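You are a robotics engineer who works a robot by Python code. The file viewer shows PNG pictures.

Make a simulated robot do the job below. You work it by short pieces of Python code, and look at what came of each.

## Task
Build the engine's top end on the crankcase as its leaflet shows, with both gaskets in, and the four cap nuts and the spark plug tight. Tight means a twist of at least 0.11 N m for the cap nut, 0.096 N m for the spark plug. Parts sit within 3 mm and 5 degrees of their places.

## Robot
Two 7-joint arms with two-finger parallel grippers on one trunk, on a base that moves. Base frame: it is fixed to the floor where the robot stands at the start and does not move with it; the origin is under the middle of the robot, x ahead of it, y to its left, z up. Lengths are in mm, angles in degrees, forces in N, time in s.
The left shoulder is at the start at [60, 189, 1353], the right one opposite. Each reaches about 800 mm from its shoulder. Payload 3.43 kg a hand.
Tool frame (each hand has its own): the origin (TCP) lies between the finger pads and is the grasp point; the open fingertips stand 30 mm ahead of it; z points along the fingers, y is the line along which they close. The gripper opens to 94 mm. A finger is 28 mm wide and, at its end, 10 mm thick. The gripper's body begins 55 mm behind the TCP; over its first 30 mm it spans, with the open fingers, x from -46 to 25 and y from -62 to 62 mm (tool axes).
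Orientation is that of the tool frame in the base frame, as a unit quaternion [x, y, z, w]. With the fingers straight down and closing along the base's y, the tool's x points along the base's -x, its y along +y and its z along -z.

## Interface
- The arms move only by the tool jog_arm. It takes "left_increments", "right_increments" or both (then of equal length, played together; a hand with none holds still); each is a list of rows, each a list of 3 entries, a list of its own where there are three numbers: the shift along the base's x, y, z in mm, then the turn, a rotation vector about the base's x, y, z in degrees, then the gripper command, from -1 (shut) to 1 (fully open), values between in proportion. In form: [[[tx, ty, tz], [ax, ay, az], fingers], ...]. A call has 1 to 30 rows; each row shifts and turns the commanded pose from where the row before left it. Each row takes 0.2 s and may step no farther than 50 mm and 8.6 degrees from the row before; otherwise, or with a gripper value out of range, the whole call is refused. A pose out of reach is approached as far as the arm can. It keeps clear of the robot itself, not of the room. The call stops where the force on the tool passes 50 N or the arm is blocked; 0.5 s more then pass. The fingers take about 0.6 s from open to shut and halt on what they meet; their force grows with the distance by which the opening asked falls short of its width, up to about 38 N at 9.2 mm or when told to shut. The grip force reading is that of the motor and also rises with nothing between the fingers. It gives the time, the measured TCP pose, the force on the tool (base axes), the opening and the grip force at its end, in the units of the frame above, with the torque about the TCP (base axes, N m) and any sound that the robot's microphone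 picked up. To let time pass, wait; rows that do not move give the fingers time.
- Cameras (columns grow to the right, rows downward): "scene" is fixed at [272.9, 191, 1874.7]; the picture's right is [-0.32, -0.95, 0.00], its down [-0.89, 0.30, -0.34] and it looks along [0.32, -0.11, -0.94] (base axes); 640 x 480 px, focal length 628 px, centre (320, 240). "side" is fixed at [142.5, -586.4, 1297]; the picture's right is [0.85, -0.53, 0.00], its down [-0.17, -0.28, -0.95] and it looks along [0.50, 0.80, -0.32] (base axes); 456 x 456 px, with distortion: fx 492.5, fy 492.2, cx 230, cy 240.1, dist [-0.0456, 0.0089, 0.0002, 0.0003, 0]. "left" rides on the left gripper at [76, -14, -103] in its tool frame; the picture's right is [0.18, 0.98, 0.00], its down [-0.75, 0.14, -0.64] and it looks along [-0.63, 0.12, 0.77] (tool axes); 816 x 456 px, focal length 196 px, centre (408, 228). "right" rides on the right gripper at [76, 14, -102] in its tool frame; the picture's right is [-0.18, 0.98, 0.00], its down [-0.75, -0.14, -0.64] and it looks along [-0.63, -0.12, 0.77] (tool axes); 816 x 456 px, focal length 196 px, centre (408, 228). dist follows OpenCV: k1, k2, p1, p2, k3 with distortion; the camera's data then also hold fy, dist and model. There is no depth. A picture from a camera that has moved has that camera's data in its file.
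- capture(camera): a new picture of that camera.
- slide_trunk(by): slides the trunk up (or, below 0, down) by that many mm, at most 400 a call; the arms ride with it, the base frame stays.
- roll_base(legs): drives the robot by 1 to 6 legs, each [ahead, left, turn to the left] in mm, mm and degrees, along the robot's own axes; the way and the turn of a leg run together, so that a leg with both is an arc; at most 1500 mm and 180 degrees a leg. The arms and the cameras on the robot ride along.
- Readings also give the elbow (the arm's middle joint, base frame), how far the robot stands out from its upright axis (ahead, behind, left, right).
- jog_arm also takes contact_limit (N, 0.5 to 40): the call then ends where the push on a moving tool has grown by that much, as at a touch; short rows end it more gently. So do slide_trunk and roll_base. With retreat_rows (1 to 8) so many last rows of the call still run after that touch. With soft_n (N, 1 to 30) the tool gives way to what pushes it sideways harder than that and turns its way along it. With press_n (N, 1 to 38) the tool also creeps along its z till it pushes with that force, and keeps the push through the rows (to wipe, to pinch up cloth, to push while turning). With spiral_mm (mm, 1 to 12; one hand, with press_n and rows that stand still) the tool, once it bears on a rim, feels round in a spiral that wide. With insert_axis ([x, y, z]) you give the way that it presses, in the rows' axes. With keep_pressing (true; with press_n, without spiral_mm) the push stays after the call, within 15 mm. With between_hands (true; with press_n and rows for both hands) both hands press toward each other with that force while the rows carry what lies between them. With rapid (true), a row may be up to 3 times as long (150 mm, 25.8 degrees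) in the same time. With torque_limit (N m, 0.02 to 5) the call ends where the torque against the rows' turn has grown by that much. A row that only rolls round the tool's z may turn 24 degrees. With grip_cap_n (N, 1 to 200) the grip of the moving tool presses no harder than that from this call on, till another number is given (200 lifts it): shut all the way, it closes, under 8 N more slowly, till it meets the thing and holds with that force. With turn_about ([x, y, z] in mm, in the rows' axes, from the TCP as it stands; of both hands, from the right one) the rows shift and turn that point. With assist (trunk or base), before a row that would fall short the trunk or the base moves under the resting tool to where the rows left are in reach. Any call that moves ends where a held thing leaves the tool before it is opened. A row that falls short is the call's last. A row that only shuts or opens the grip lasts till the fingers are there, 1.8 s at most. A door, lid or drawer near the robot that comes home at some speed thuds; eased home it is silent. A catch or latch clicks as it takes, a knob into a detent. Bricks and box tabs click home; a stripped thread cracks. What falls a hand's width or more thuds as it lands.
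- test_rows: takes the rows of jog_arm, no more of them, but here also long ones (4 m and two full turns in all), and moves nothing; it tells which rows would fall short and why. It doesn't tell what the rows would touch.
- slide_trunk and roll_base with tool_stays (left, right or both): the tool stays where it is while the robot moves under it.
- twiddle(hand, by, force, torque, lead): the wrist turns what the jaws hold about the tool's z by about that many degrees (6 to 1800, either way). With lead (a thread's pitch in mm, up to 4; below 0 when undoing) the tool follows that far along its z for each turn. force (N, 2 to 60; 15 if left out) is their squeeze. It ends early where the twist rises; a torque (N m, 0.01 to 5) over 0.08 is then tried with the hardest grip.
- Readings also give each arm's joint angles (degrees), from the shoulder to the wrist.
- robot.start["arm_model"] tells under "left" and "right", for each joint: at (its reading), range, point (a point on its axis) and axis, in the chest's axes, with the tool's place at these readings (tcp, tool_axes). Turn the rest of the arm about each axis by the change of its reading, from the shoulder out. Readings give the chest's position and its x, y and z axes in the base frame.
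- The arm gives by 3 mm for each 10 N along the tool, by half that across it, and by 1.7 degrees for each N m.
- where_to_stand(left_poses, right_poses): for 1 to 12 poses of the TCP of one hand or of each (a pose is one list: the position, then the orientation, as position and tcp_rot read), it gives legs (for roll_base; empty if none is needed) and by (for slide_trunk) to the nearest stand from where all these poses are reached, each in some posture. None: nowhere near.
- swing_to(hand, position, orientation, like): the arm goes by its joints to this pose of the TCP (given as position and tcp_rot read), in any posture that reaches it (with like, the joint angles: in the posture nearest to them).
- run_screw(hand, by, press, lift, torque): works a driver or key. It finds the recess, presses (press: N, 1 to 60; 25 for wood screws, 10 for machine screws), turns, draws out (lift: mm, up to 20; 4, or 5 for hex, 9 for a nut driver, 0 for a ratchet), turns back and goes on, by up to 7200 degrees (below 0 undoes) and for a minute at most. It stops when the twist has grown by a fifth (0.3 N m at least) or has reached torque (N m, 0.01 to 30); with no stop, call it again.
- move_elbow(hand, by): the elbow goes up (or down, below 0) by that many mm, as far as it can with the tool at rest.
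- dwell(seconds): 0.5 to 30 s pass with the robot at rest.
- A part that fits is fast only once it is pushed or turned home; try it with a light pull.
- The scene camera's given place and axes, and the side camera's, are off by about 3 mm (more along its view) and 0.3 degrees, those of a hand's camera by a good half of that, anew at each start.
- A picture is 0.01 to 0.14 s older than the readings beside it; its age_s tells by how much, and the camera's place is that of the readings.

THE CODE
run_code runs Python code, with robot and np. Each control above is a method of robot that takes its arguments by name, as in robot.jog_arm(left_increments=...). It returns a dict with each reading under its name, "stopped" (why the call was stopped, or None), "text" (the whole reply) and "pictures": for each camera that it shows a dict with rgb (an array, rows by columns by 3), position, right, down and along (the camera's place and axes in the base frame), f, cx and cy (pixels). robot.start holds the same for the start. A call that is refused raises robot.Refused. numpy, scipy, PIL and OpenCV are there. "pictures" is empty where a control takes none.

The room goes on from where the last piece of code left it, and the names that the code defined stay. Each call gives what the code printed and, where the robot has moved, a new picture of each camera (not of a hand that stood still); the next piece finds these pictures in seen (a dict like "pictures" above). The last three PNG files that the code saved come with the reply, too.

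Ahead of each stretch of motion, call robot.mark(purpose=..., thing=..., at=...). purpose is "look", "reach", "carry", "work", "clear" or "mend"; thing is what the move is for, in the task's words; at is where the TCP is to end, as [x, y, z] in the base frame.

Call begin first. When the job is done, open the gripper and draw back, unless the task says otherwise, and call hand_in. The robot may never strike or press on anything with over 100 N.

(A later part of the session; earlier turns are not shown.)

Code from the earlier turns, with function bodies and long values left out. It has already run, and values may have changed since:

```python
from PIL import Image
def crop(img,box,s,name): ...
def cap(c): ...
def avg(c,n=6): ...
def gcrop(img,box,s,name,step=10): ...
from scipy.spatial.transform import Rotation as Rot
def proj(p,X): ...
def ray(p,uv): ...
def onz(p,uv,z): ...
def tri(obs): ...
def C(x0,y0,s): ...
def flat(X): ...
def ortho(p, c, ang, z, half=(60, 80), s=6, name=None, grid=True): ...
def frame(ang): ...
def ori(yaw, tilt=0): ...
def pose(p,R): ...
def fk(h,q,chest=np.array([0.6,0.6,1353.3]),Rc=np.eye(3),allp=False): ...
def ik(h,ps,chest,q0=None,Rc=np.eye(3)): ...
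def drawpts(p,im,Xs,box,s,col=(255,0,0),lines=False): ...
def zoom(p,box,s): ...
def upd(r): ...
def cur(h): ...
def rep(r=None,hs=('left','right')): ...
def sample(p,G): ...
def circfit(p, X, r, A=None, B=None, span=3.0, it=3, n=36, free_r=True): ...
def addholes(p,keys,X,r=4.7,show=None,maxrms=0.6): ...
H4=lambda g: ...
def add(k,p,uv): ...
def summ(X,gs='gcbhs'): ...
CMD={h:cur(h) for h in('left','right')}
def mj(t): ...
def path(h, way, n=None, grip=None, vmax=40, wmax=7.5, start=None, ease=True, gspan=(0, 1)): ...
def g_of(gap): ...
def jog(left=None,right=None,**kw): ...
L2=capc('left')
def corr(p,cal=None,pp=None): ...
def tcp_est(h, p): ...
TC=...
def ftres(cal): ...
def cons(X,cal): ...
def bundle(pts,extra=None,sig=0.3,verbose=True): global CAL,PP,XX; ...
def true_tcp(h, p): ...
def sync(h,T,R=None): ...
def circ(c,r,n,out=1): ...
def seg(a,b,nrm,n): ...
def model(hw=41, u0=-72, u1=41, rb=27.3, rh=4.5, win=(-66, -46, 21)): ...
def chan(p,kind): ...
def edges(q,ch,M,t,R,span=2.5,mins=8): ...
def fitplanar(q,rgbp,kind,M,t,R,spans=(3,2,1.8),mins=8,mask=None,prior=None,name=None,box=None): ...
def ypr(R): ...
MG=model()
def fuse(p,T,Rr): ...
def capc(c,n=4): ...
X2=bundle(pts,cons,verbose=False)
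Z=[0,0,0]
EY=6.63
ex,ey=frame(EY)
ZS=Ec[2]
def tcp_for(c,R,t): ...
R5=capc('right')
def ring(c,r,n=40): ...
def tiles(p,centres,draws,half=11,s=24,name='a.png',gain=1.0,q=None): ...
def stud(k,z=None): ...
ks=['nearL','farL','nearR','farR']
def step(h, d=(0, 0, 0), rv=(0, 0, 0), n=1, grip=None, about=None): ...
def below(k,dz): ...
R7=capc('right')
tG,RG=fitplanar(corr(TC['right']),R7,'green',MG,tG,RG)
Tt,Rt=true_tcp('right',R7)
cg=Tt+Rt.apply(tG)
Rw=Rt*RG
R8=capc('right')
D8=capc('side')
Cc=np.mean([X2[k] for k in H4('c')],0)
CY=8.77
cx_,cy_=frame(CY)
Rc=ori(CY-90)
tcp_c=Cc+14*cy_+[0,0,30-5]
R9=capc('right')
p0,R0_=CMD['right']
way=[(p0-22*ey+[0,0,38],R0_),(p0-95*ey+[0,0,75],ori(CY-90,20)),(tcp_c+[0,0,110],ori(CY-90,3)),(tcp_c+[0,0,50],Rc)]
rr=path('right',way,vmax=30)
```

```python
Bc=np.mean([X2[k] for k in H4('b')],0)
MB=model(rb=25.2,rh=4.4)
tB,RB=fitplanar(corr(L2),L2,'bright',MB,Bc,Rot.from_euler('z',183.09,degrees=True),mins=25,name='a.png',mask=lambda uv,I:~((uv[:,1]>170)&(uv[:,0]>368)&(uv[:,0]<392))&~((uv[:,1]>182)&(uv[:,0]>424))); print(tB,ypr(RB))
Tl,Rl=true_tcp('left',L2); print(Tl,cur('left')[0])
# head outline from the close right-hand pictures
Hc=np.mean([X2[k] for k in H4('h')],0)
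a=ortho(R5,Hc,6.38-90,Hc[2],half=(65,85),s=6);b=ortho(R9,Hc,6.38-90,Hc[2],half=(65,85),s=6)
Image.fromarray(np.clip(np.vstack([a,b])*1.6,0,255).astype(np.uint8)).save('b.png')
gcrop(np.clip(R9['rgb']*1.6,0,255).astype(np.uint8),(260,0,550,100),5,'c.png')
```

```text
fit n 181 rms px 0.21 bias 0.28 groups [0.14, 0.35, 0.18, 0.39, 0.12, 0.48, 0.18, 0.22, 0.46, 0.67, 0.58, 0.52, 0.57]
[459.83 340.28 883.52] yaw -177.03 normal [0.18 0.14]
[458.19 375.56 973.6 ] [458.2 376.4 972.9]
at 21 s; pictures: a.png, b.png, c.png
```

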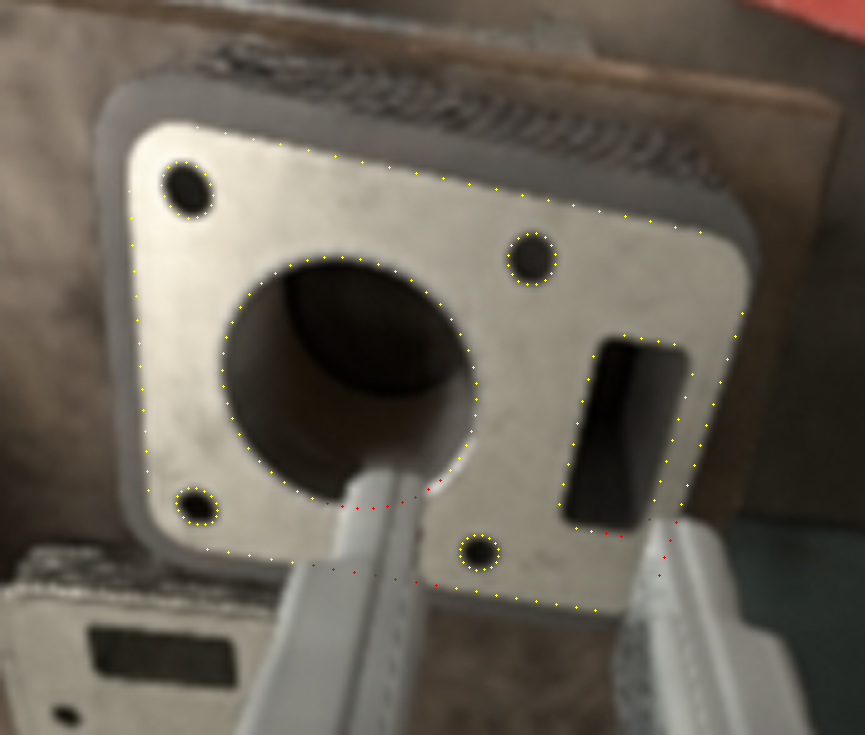

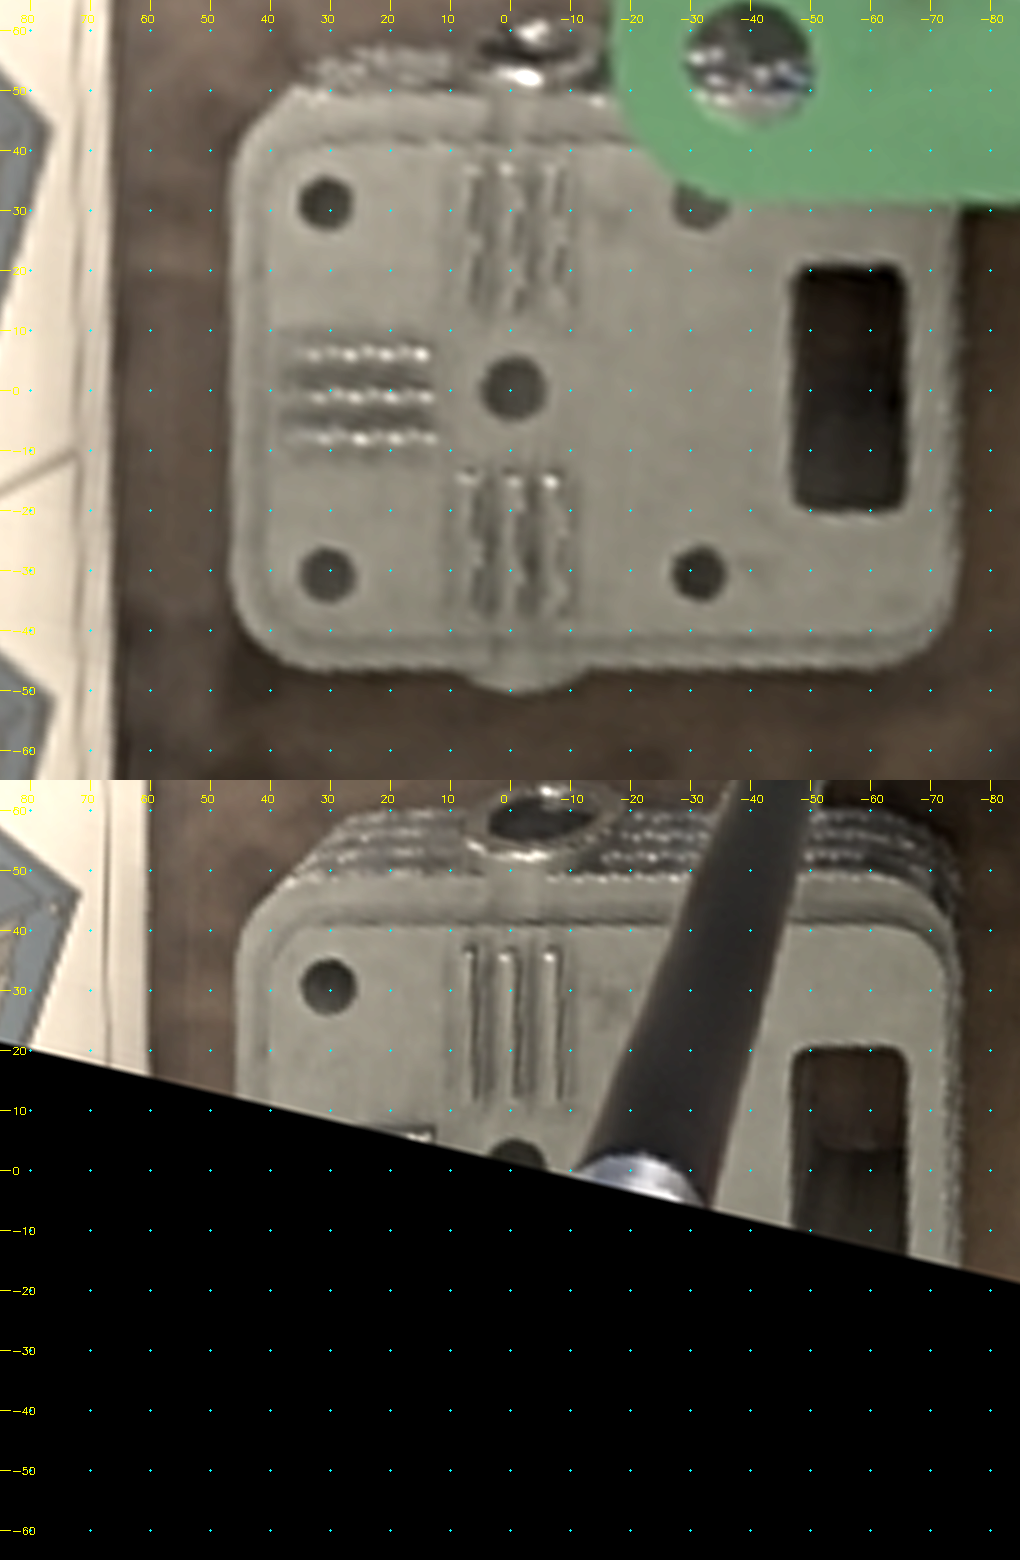

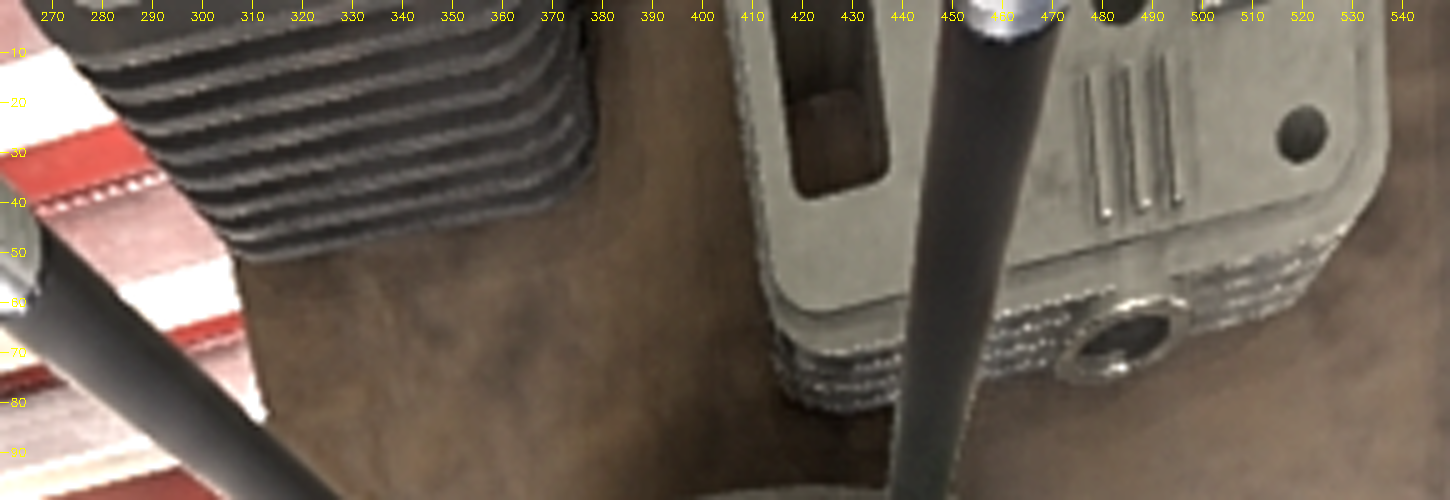

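```python
sync('left',(Tl+cur('left')[0])/2,Rl)
bx,by=frame(3.03); Rb=ori(3.03); tcp_b=tB+33.7*by; tcp_b[2]=883.4+30-11
lr=path('left',[(tcp_b+[0,0,21],Rb)],n=len(rr))
robot.mark(purpose='reach',thing='cylinder barrel (left hand), copper head gasket (right hand)',at=tcp_b.tolist())
r=jog(left=lr,right=rr)
L3=capc('left');R10=capc('right');S10=capc('scene');D10=capc('side')
fm=lambda uv,I:~((uv[:,1]>170)&(uv[:,0]>362)&(uv[:,0]<392))&~((uv[:,1]>182)&(uv[:,0]>424)&(uv[:,0]<470))&(uv[:,1]<238)
t,R=fitplanar(corr(L3),L3,'bright',MB,tB,RB,mins=25,name='a.png',mask=fm); print(t,ypr(R))
Tl,Rl=true_tcp('left',L3); print('tip centre in barrel frame',R.inv().apply(Tl+Rl.apply([0,0,30])-t),ypr(Rl.inv()*R))
```

```text
left cmd [458.05 373.93 923.4 ] meas-cmd [-1.35  0.67  0.6 ] [-0.11 -0.12 -0.28]
right cmd [545.31 -74.04 910.28] meas-cmd [-1.51  0.24  1.42] [0.06 0.25 0.31]
stopped: None | sound: {}
left [456.7 374.6 924. ] yaw 2.75 z [0.002, -0.002, -1.0] F [-0.3, 0.7, 0.2] T [0.01, 0.0, 0.0] gap 33.9 0.1 q [42.8, 51.8, 44.1, 99.4, -0.7, -15.4, -39.3]
right [543.8 -73.8 911.7] yaw -80.92 z [-0.0043, 0.0011, -1.0] F [0.5, -0.1, 0.3] T [-0.01, -0.02, 0.02] gap 94.2 0.1 q [-19.5, 42.5, 65.4, 72.2, 93.3, 0.2, 7.2]
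left joints allow a turn about the tool's z of: [130.0, -210.0]
right joints allow a turn about the tool's z of: [230.0, -360.0]
fit n 154 rms px 0.23 bias 0.23 groups [0.08, 0.28, 0.11, 0.16, 0.08, 0.45, 0.18, 0.14, 0.36, 0.97, 0.45, 0.41, None]
[458.88 341.03 883.36] yaw -177.05 normal [0.06 0.02]
tip centre in barrel frame [  0.29 -32.79  10.47] yaw -0.15 normal [-0.21 -0.07]
at 23 s; pictures: scene, right, left, side, a.png
```

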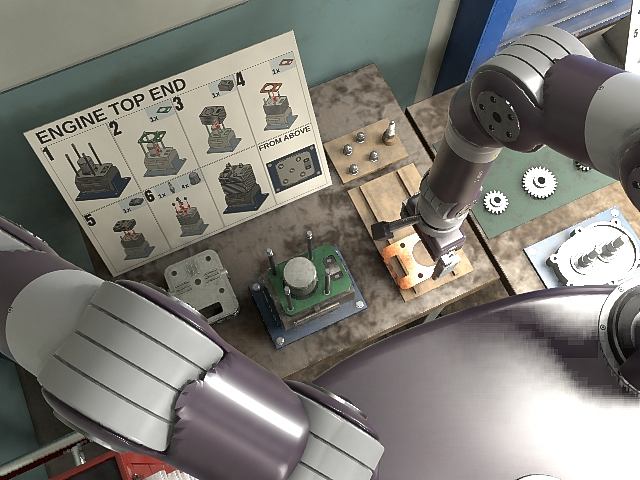

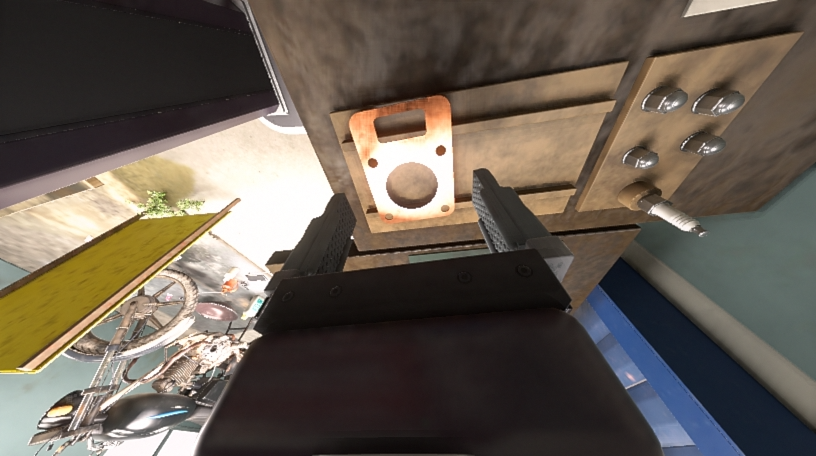

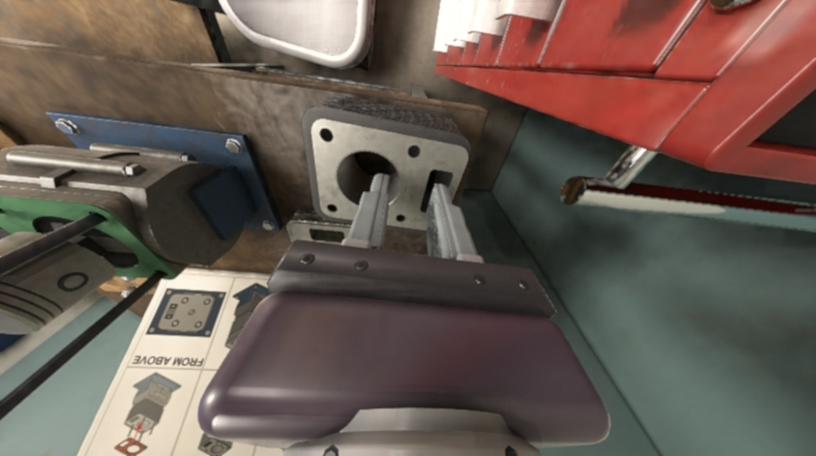

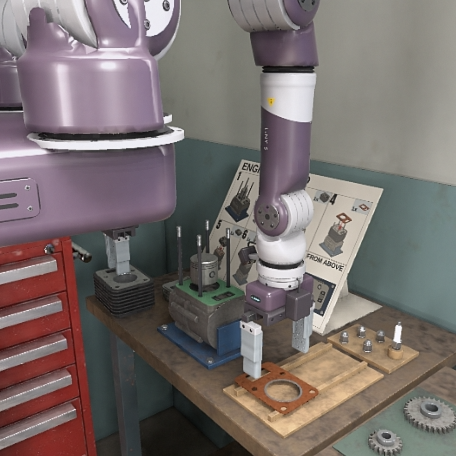

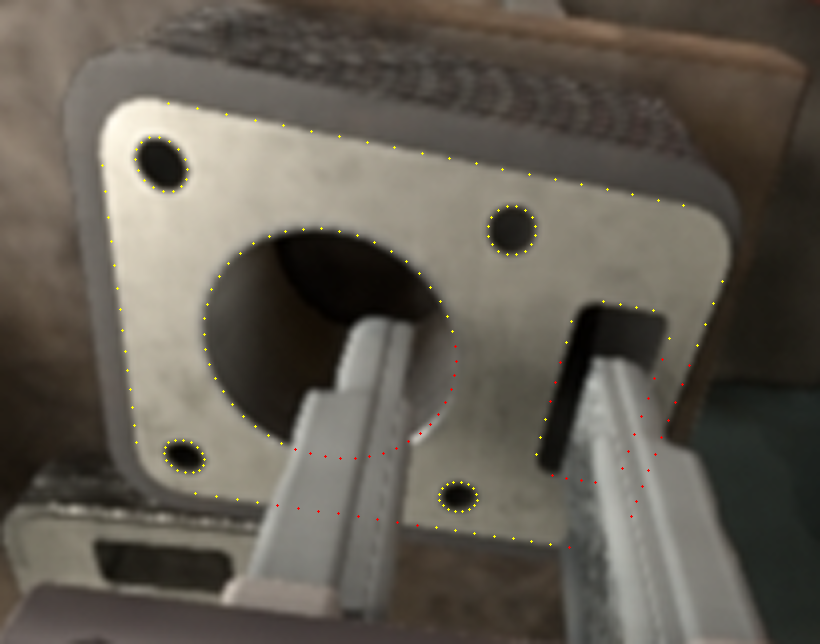

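```python
r=jog(left=step('left',0.3*bx+0.9*by+[0,0,-21.5],n=4),contact_limit=5)
if not r['stopped']:
    r=jog(left=[[Z,Z,-1.0]],grip_cap_n=200)
L4=capc('left')
Tl,Rl=true_tcp('left',L4)
fm2=lambda uv,I:~((uv[:,1]>168)&(uv[:,0]>366)&(uv[:,0]<452))&(uv[:,1]<238)
tb,Rbb=fitplanar(corr(TC['left']),L4,'bright',MB,Rl.inv().apply(t-Tl),Rl.inv()*R,mins=25,name='a.png',mask=fm2); print(tb,ypr(Rl*Rbb))
```

```text
left cmd [458.3  374.85 901.9 ] meas-cmd [ 0.3   0.05 -0.9 ] [-0.11 -0.12 -0.28]
stopped: None | sound: {}
left [458.6 374.9 901. ] yaw 2.75 z [0.002, -0.002, -1.0] F [0.0, 0.7, -0.4] T [0.05, 0.03, 0.02] gap 33.9 0.1 q [42.9, 56.4, 44.0, 95.2, -0.7, -15.7, -39.4]
left joints allow a turn about the tool's z of: [130.0, -210.0]
left cmd [458.3  374.85 901.9 ] meas-cmd [-0.8  -0.45  0.9 ] [-0.11 -0.   -0.28]
stopped: None | sound: {}
left [457.5 374.4 902.8] yaw 2.75 z [0.0, -0.002, -1.0] F [0.0, -1.5, -1.1] T [-0.09, 0.0, -0.02] gap 23.8 37.8 q [43.0, 56.4, 44.0, 95.2, -0.6, -15.5, -39.5]
left joints allow a turn about the tool's z of: [130.0, -210.0]
fit n 124 rms px 0.27 bias 0.16 groups [0.06, 0.3, 0.04, 0.15, 0.07, None, 0.05, 0.08, 0.31, 0.78, None, 0.44, None]
[ -1.03 -33.69  18.67] yaw -176.45 normal [-0.05 -0.05]
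at 25 s; pictures: scene, left, side, a.png
```

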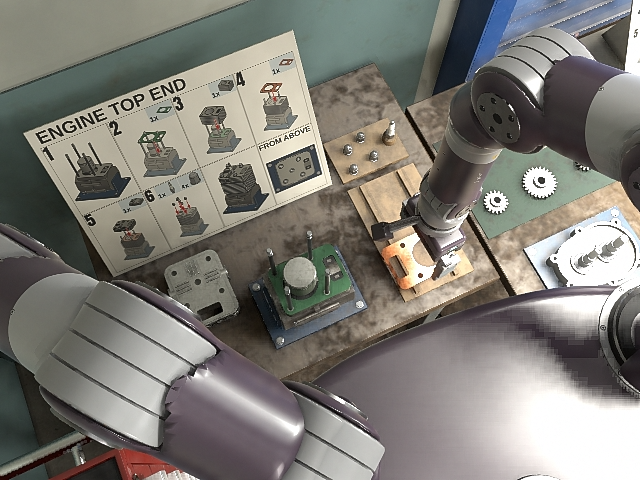

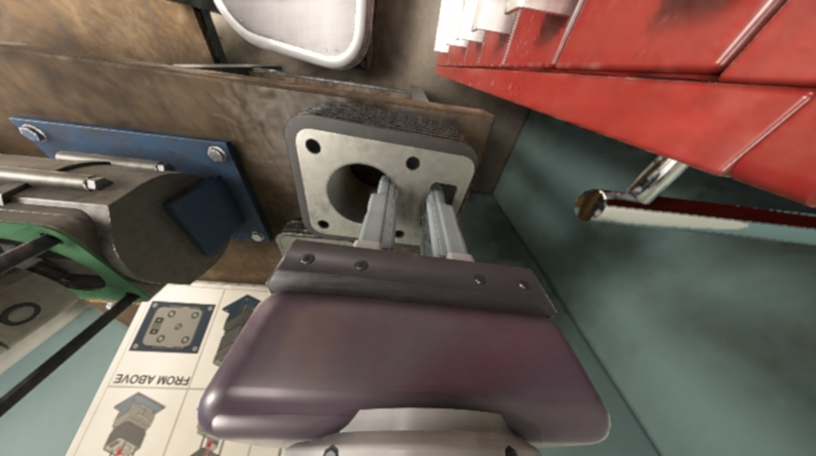

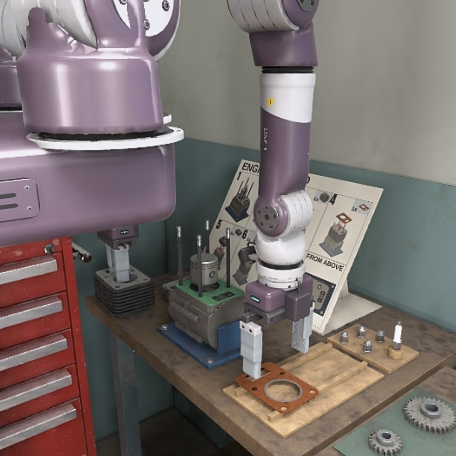

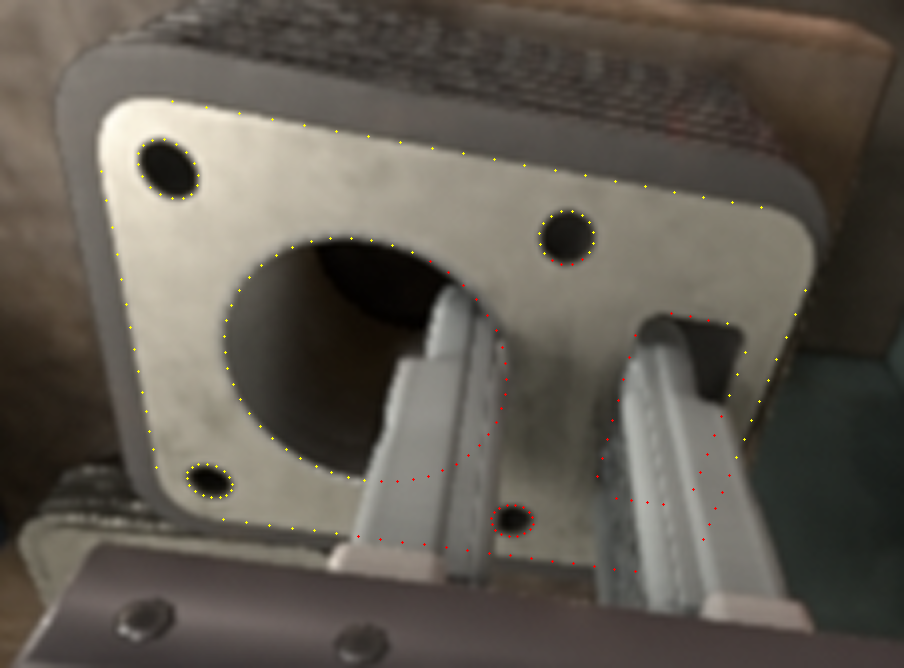

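```python
robot.mark(purpose='carry',thing='cylinder barrel',at=[544,108,1130])
r=jog(left=path('left',[(CMD['left'][0]+[4,0,25],CMD['left'][1])],vmax=10))
L5=capc('left'); Tl,Rl=true_tcp('left',L5)
tb,Rbb=fitplanar(corr(TC['left']),L5,'bright',MB,tb,Rbb,mins=25,name='a.png',mask=fm2); print(tb,ypr(Rl*Rbb),ypr(Rb*Rbb))
```

```text
left cmd [462.3  374.85 926.9 ] meas-cmd [-0.6  -0.15 -0.6 ] [ 0.23  0.12 -0.05]
stopped: None | sound: {}
left [461.7 374.7 926.3] yaw 2.98 z [-0.0021, 0.0039, -1.0] F [1.3, -0.6, -13.0] T [0.25, 0.02, -0.02] gap 23.7 37.5 q [41.9, 51.0, 44.0, 99.6, 0.7, -14.9, -39.7]
left joints allow a turn about the tool's z of: [130.0, -210.0]
fit n 124 rms px 0.30 bias 0.12 groups [0.04, 0.31, 0.04, 0.24, -0.1, None, 0.07, 0.09, 0.3, 0.91, None, 0.41, None]
[ -0.98 -33.71  18.65] yaw -176.31 normal [-0.09 -0.5 ] yaw -176.19 normal [-0.08 -0.25]
at 27 s; pictures: scene, left, side, a.png
```

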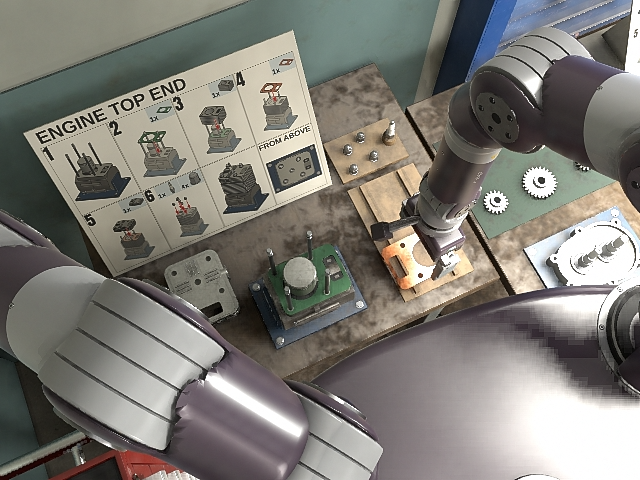

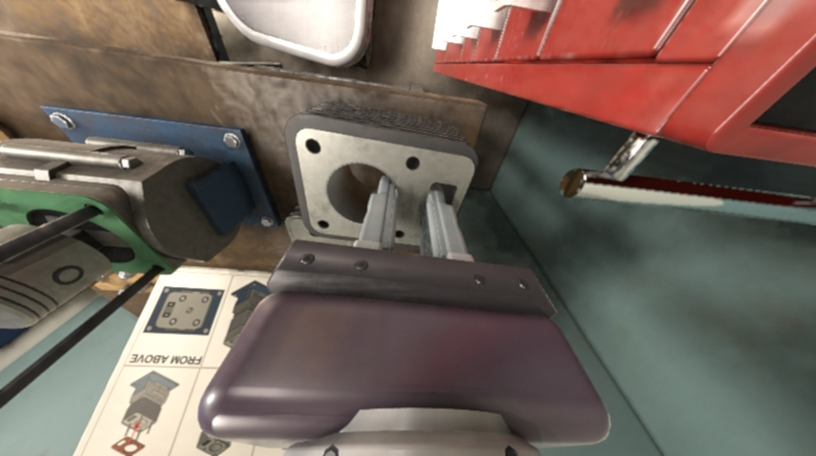

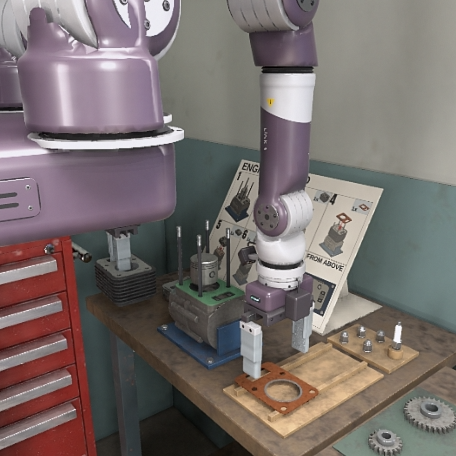

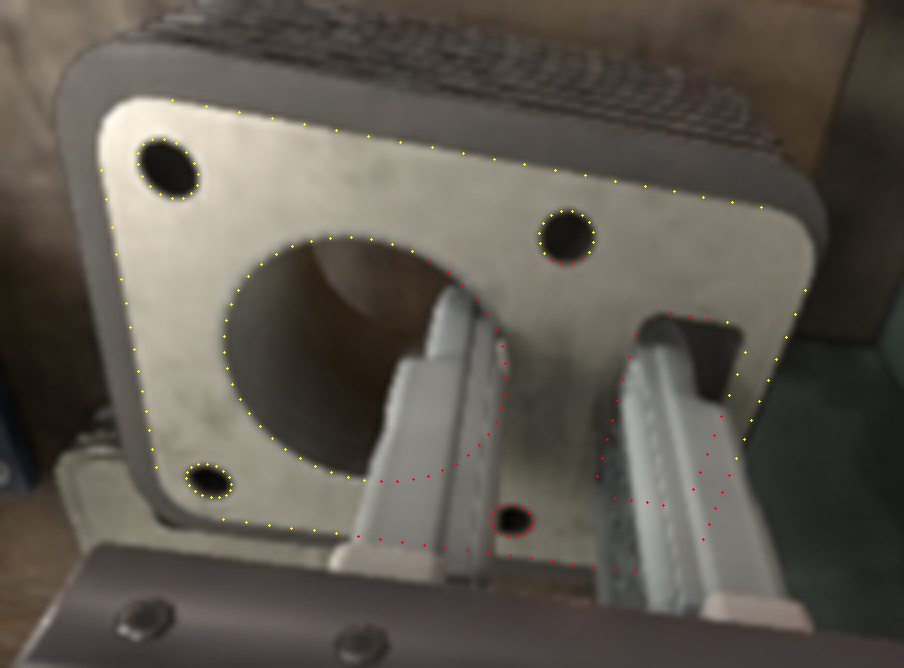

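```python
print('chest front',[onz(corr(S10),uv,1260) for uv in[(320,378),(370,343),(420,320),(500,297),(600,286)]])
# barrel height from the side picture: bottom fin edge
Rpart=Rot.from_euler('z',EY,degrees=True)
Rl_t=Rpart*Rbb.inv(); print('target tool',Rl_t.apply([0,0,1]),np.degrees(np.arctan2(-Rl_t.apply([0,1,0])[0],Rl_t.apply([0,1,0])[1])))
HB=67
top=np.array([540.3,142.1,ZS+12+HB]); tgt=top-Rl_t.apply(tb); print(tgt)
p0,R0_=CMD['left']
way=[(p0+[20,-5,70],ori(-12)),([525,330,1105],ori(-60)),([545,250,1145],ori(-115)),([545,150,1146],ori(-165)),(tgt,Rl_t)]
lr=path('left',way,vmax=25,wmax=7.3); print(len(lr),robot.test_rows(left_increments=lr[:30])['text'])
```

```text
chest front [array([ 349.57,  172.37, 1260.  ]), array([ 366.17,  115.6 , 1260.  ]), array([ 372.12,   61.08, 1260.  ]), array([ 368.82,  -23.25, 1260.  ]), array([ 347.77, -123.16, 1260.  ])]
target tool [ 0.  0. -1.] -174.14739726212028
[ 544.69  108.58 1131.69]
26 every row is in reach
at 27 s; pictures: scene, side
```

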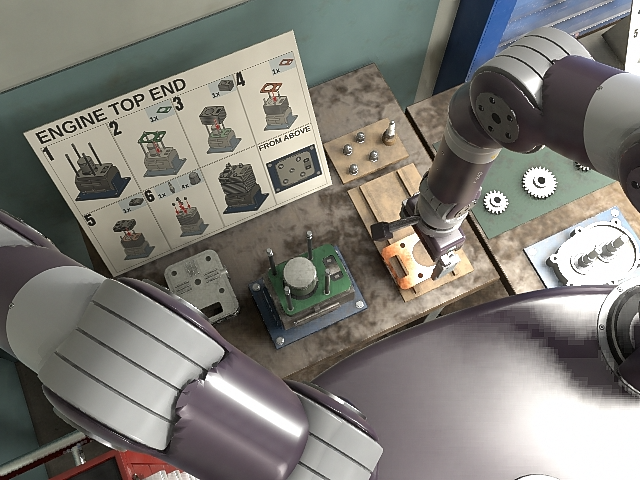

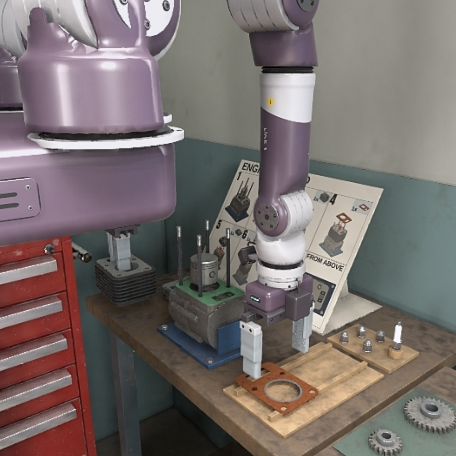

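```python
robot.mark(purpose='carry',thing='cylinder barrel',at=tgt.tolist())
r=jog(left=lr)
L6=capc('left');D6=capc('side');S6=capc('scene');R11=capc('right'); Tl,Rl=true_tcp('left',L6)
tb,Rbb=fitplanar(corr(TC['left']),L6,'bright',MB,tb,Rbb,mins=15,name='a.png',mask=fm2); print(tb,Tl+Rl.apply(tb),ypr(Rl*Rbb))
gcrop(D6['rgb'],(150,150,280,310),7,'b.png')
```

```text
left cmd [ 544.69  108.58 1131.69] meas-cmd [ 0.01 -0.48 -0.69] [-0.14  0.19 -0.01]
stopped: None | sound: {}
left [ 544.7  108.1 1131. ] yaw -174.16 z [-0.0021, 0.0019, -1.0] F [-1.4, -1.1, -12.1] T [-0.26, -0.06, 0.03] gap 23.7 38.1 q [-21.0, 15.4, 30.5, 119.6, -0.2, 14.5, -153.1]
left joints allow a turn about the tool's z of: [20.0, -320.0]
fit n 107 rms px 0.28 bias 0.28 groups [0.13, 0.42, 0.19, 0.28, 0.49, None, 0.1, 0.11, 0.37, 0.39, None, 0.6, None]
[ -1.15 -33.66  19.04] [ 540.4   141.76 1112.4 ] yaw 6.53 normal [0.05 0.02]
at 33 s; pictures: scene, left, side, a.png, b.png
```

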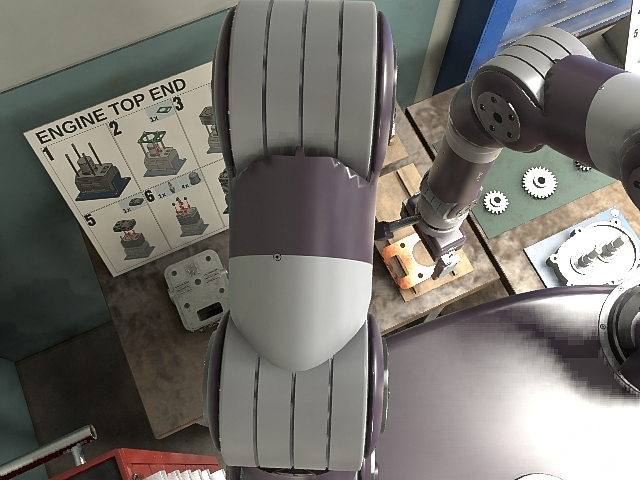

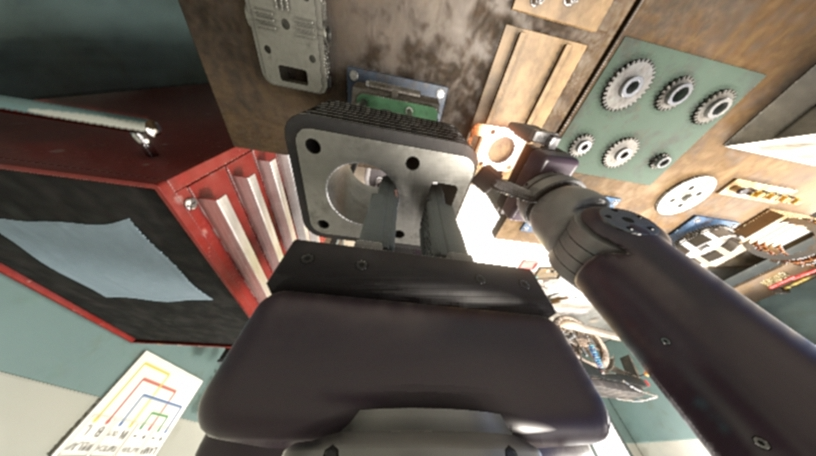

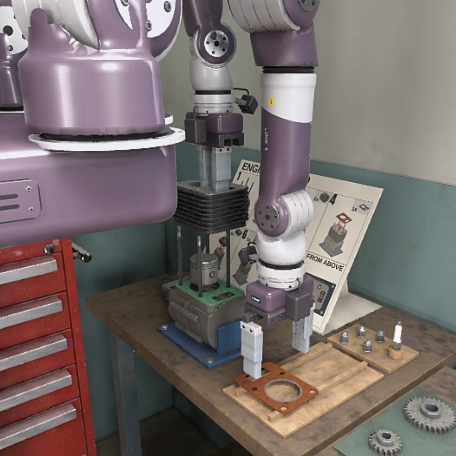

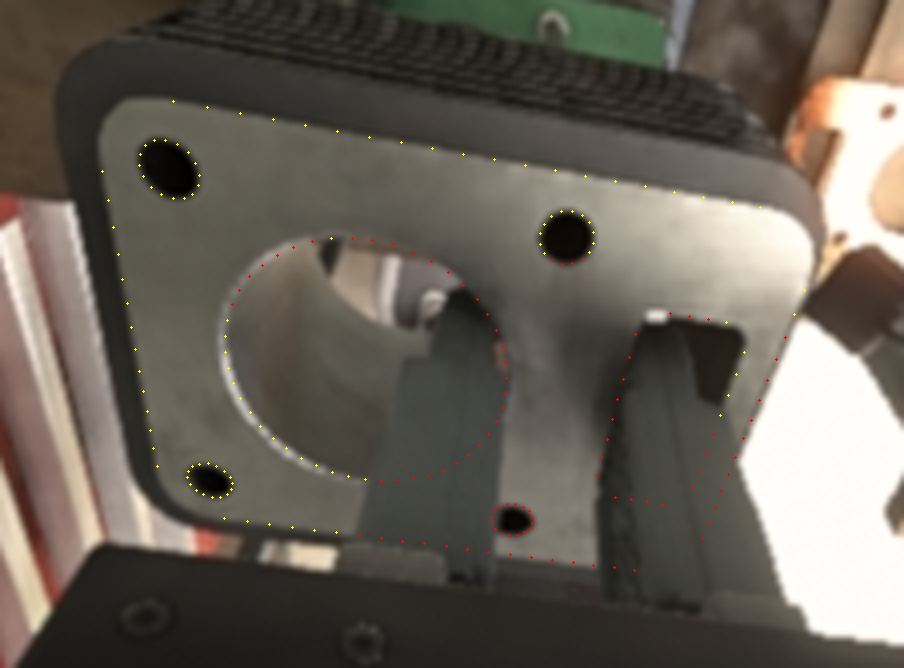

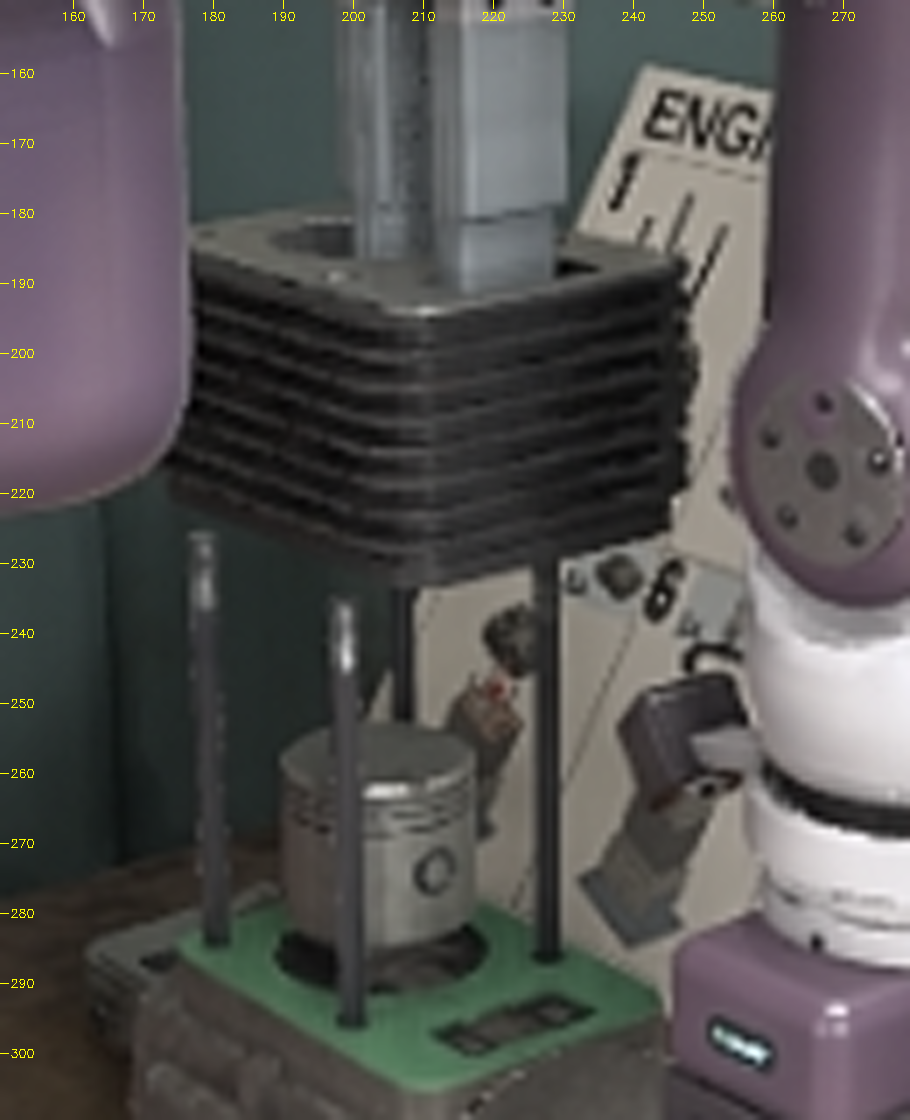

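```python
print('R5');addholes(R5,H4('b')+['h_farL','h_farR','h_nearL'],X2,r=4.3); addholes(R5,['h_c'],X2,r=5.2)
print('R7');addholes(R7,['b_nearR','b_farR']+H4('h'),X2,r=4.3); addholes(R7,['h_c'],X2,r=5.2)
print('R9');addholes(R9,['h_farR'],X2,r=4.3)
print('L6');addholes(L6,['h_nearL','h_nearR','h_farR'],X2,r=4.0); addholes(L6,['h_c'],X2,r=5.0)
gcrop(np.clip(L6['rgb']*1.4,0,255).astype(np.uint8),(240,0,470,135),6,'a.png')
tiles(R7,[stud(k) for k in ks],[[(ring(stud(k),3.1),(255,255,0))] for k in ks],gain=1.4,name='b.png',half=14,s=18)
tiles(R9,[stud(k) for k in ks[2:]],[[(ring(stud(k),3.1),(255,255,0))] for k in ks[2:]],gain=1.4,name='c.png',half=30,s=10)
```

```text
R5
b_nearR [-0.91 -0.23] 4.12 0.17 True
b_farR [-0.81 -0.37] 4.15 0.19 True
b_farL [-0.67 -0.15] 4.14 0.11 True
b_nearL [-0.85 -0.12] 4.07 0.22 True
h_farL [-0.53 -0.02] 4.55 0.15 True
h_farR [-0.3  -0.08] 4.43 0.18 True
h_nearL [-0.57 -0.32] 4.44 0.17 True
h_c [-0.72 -0.11] 5.34 0.16 True
R7
b_nearR [0.52 0.58] 4.09 0.19 True
b_farR [0.55 0.6 ] 4.24 0.13 True
h_nearR [0.59 0.48] 4.42 0.13 True
h_farR [0.73 0.71] 4.46 0.14 True
h_farL [0.66 0.67] 4.46 0.14 True
h_nearL [0.58 0.41] 4.5 0.17 True
h_c [0.63 0.64] 5.35 0.17 True
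R9
h_farR [-0.81  0.38] 4.6 0.1 True
L6
h_nearL [-3.14  2.82] 4.16 0.11 True
h_nearR [-2.77  2.16] 4.3 0.08 True
h_farR [-0.4   1.26] 3.3 1.21 False
h_c [-2.78  2.67] 5.2 0.11 True
at 33 s; pictures: a.png, b.png, c.png
```

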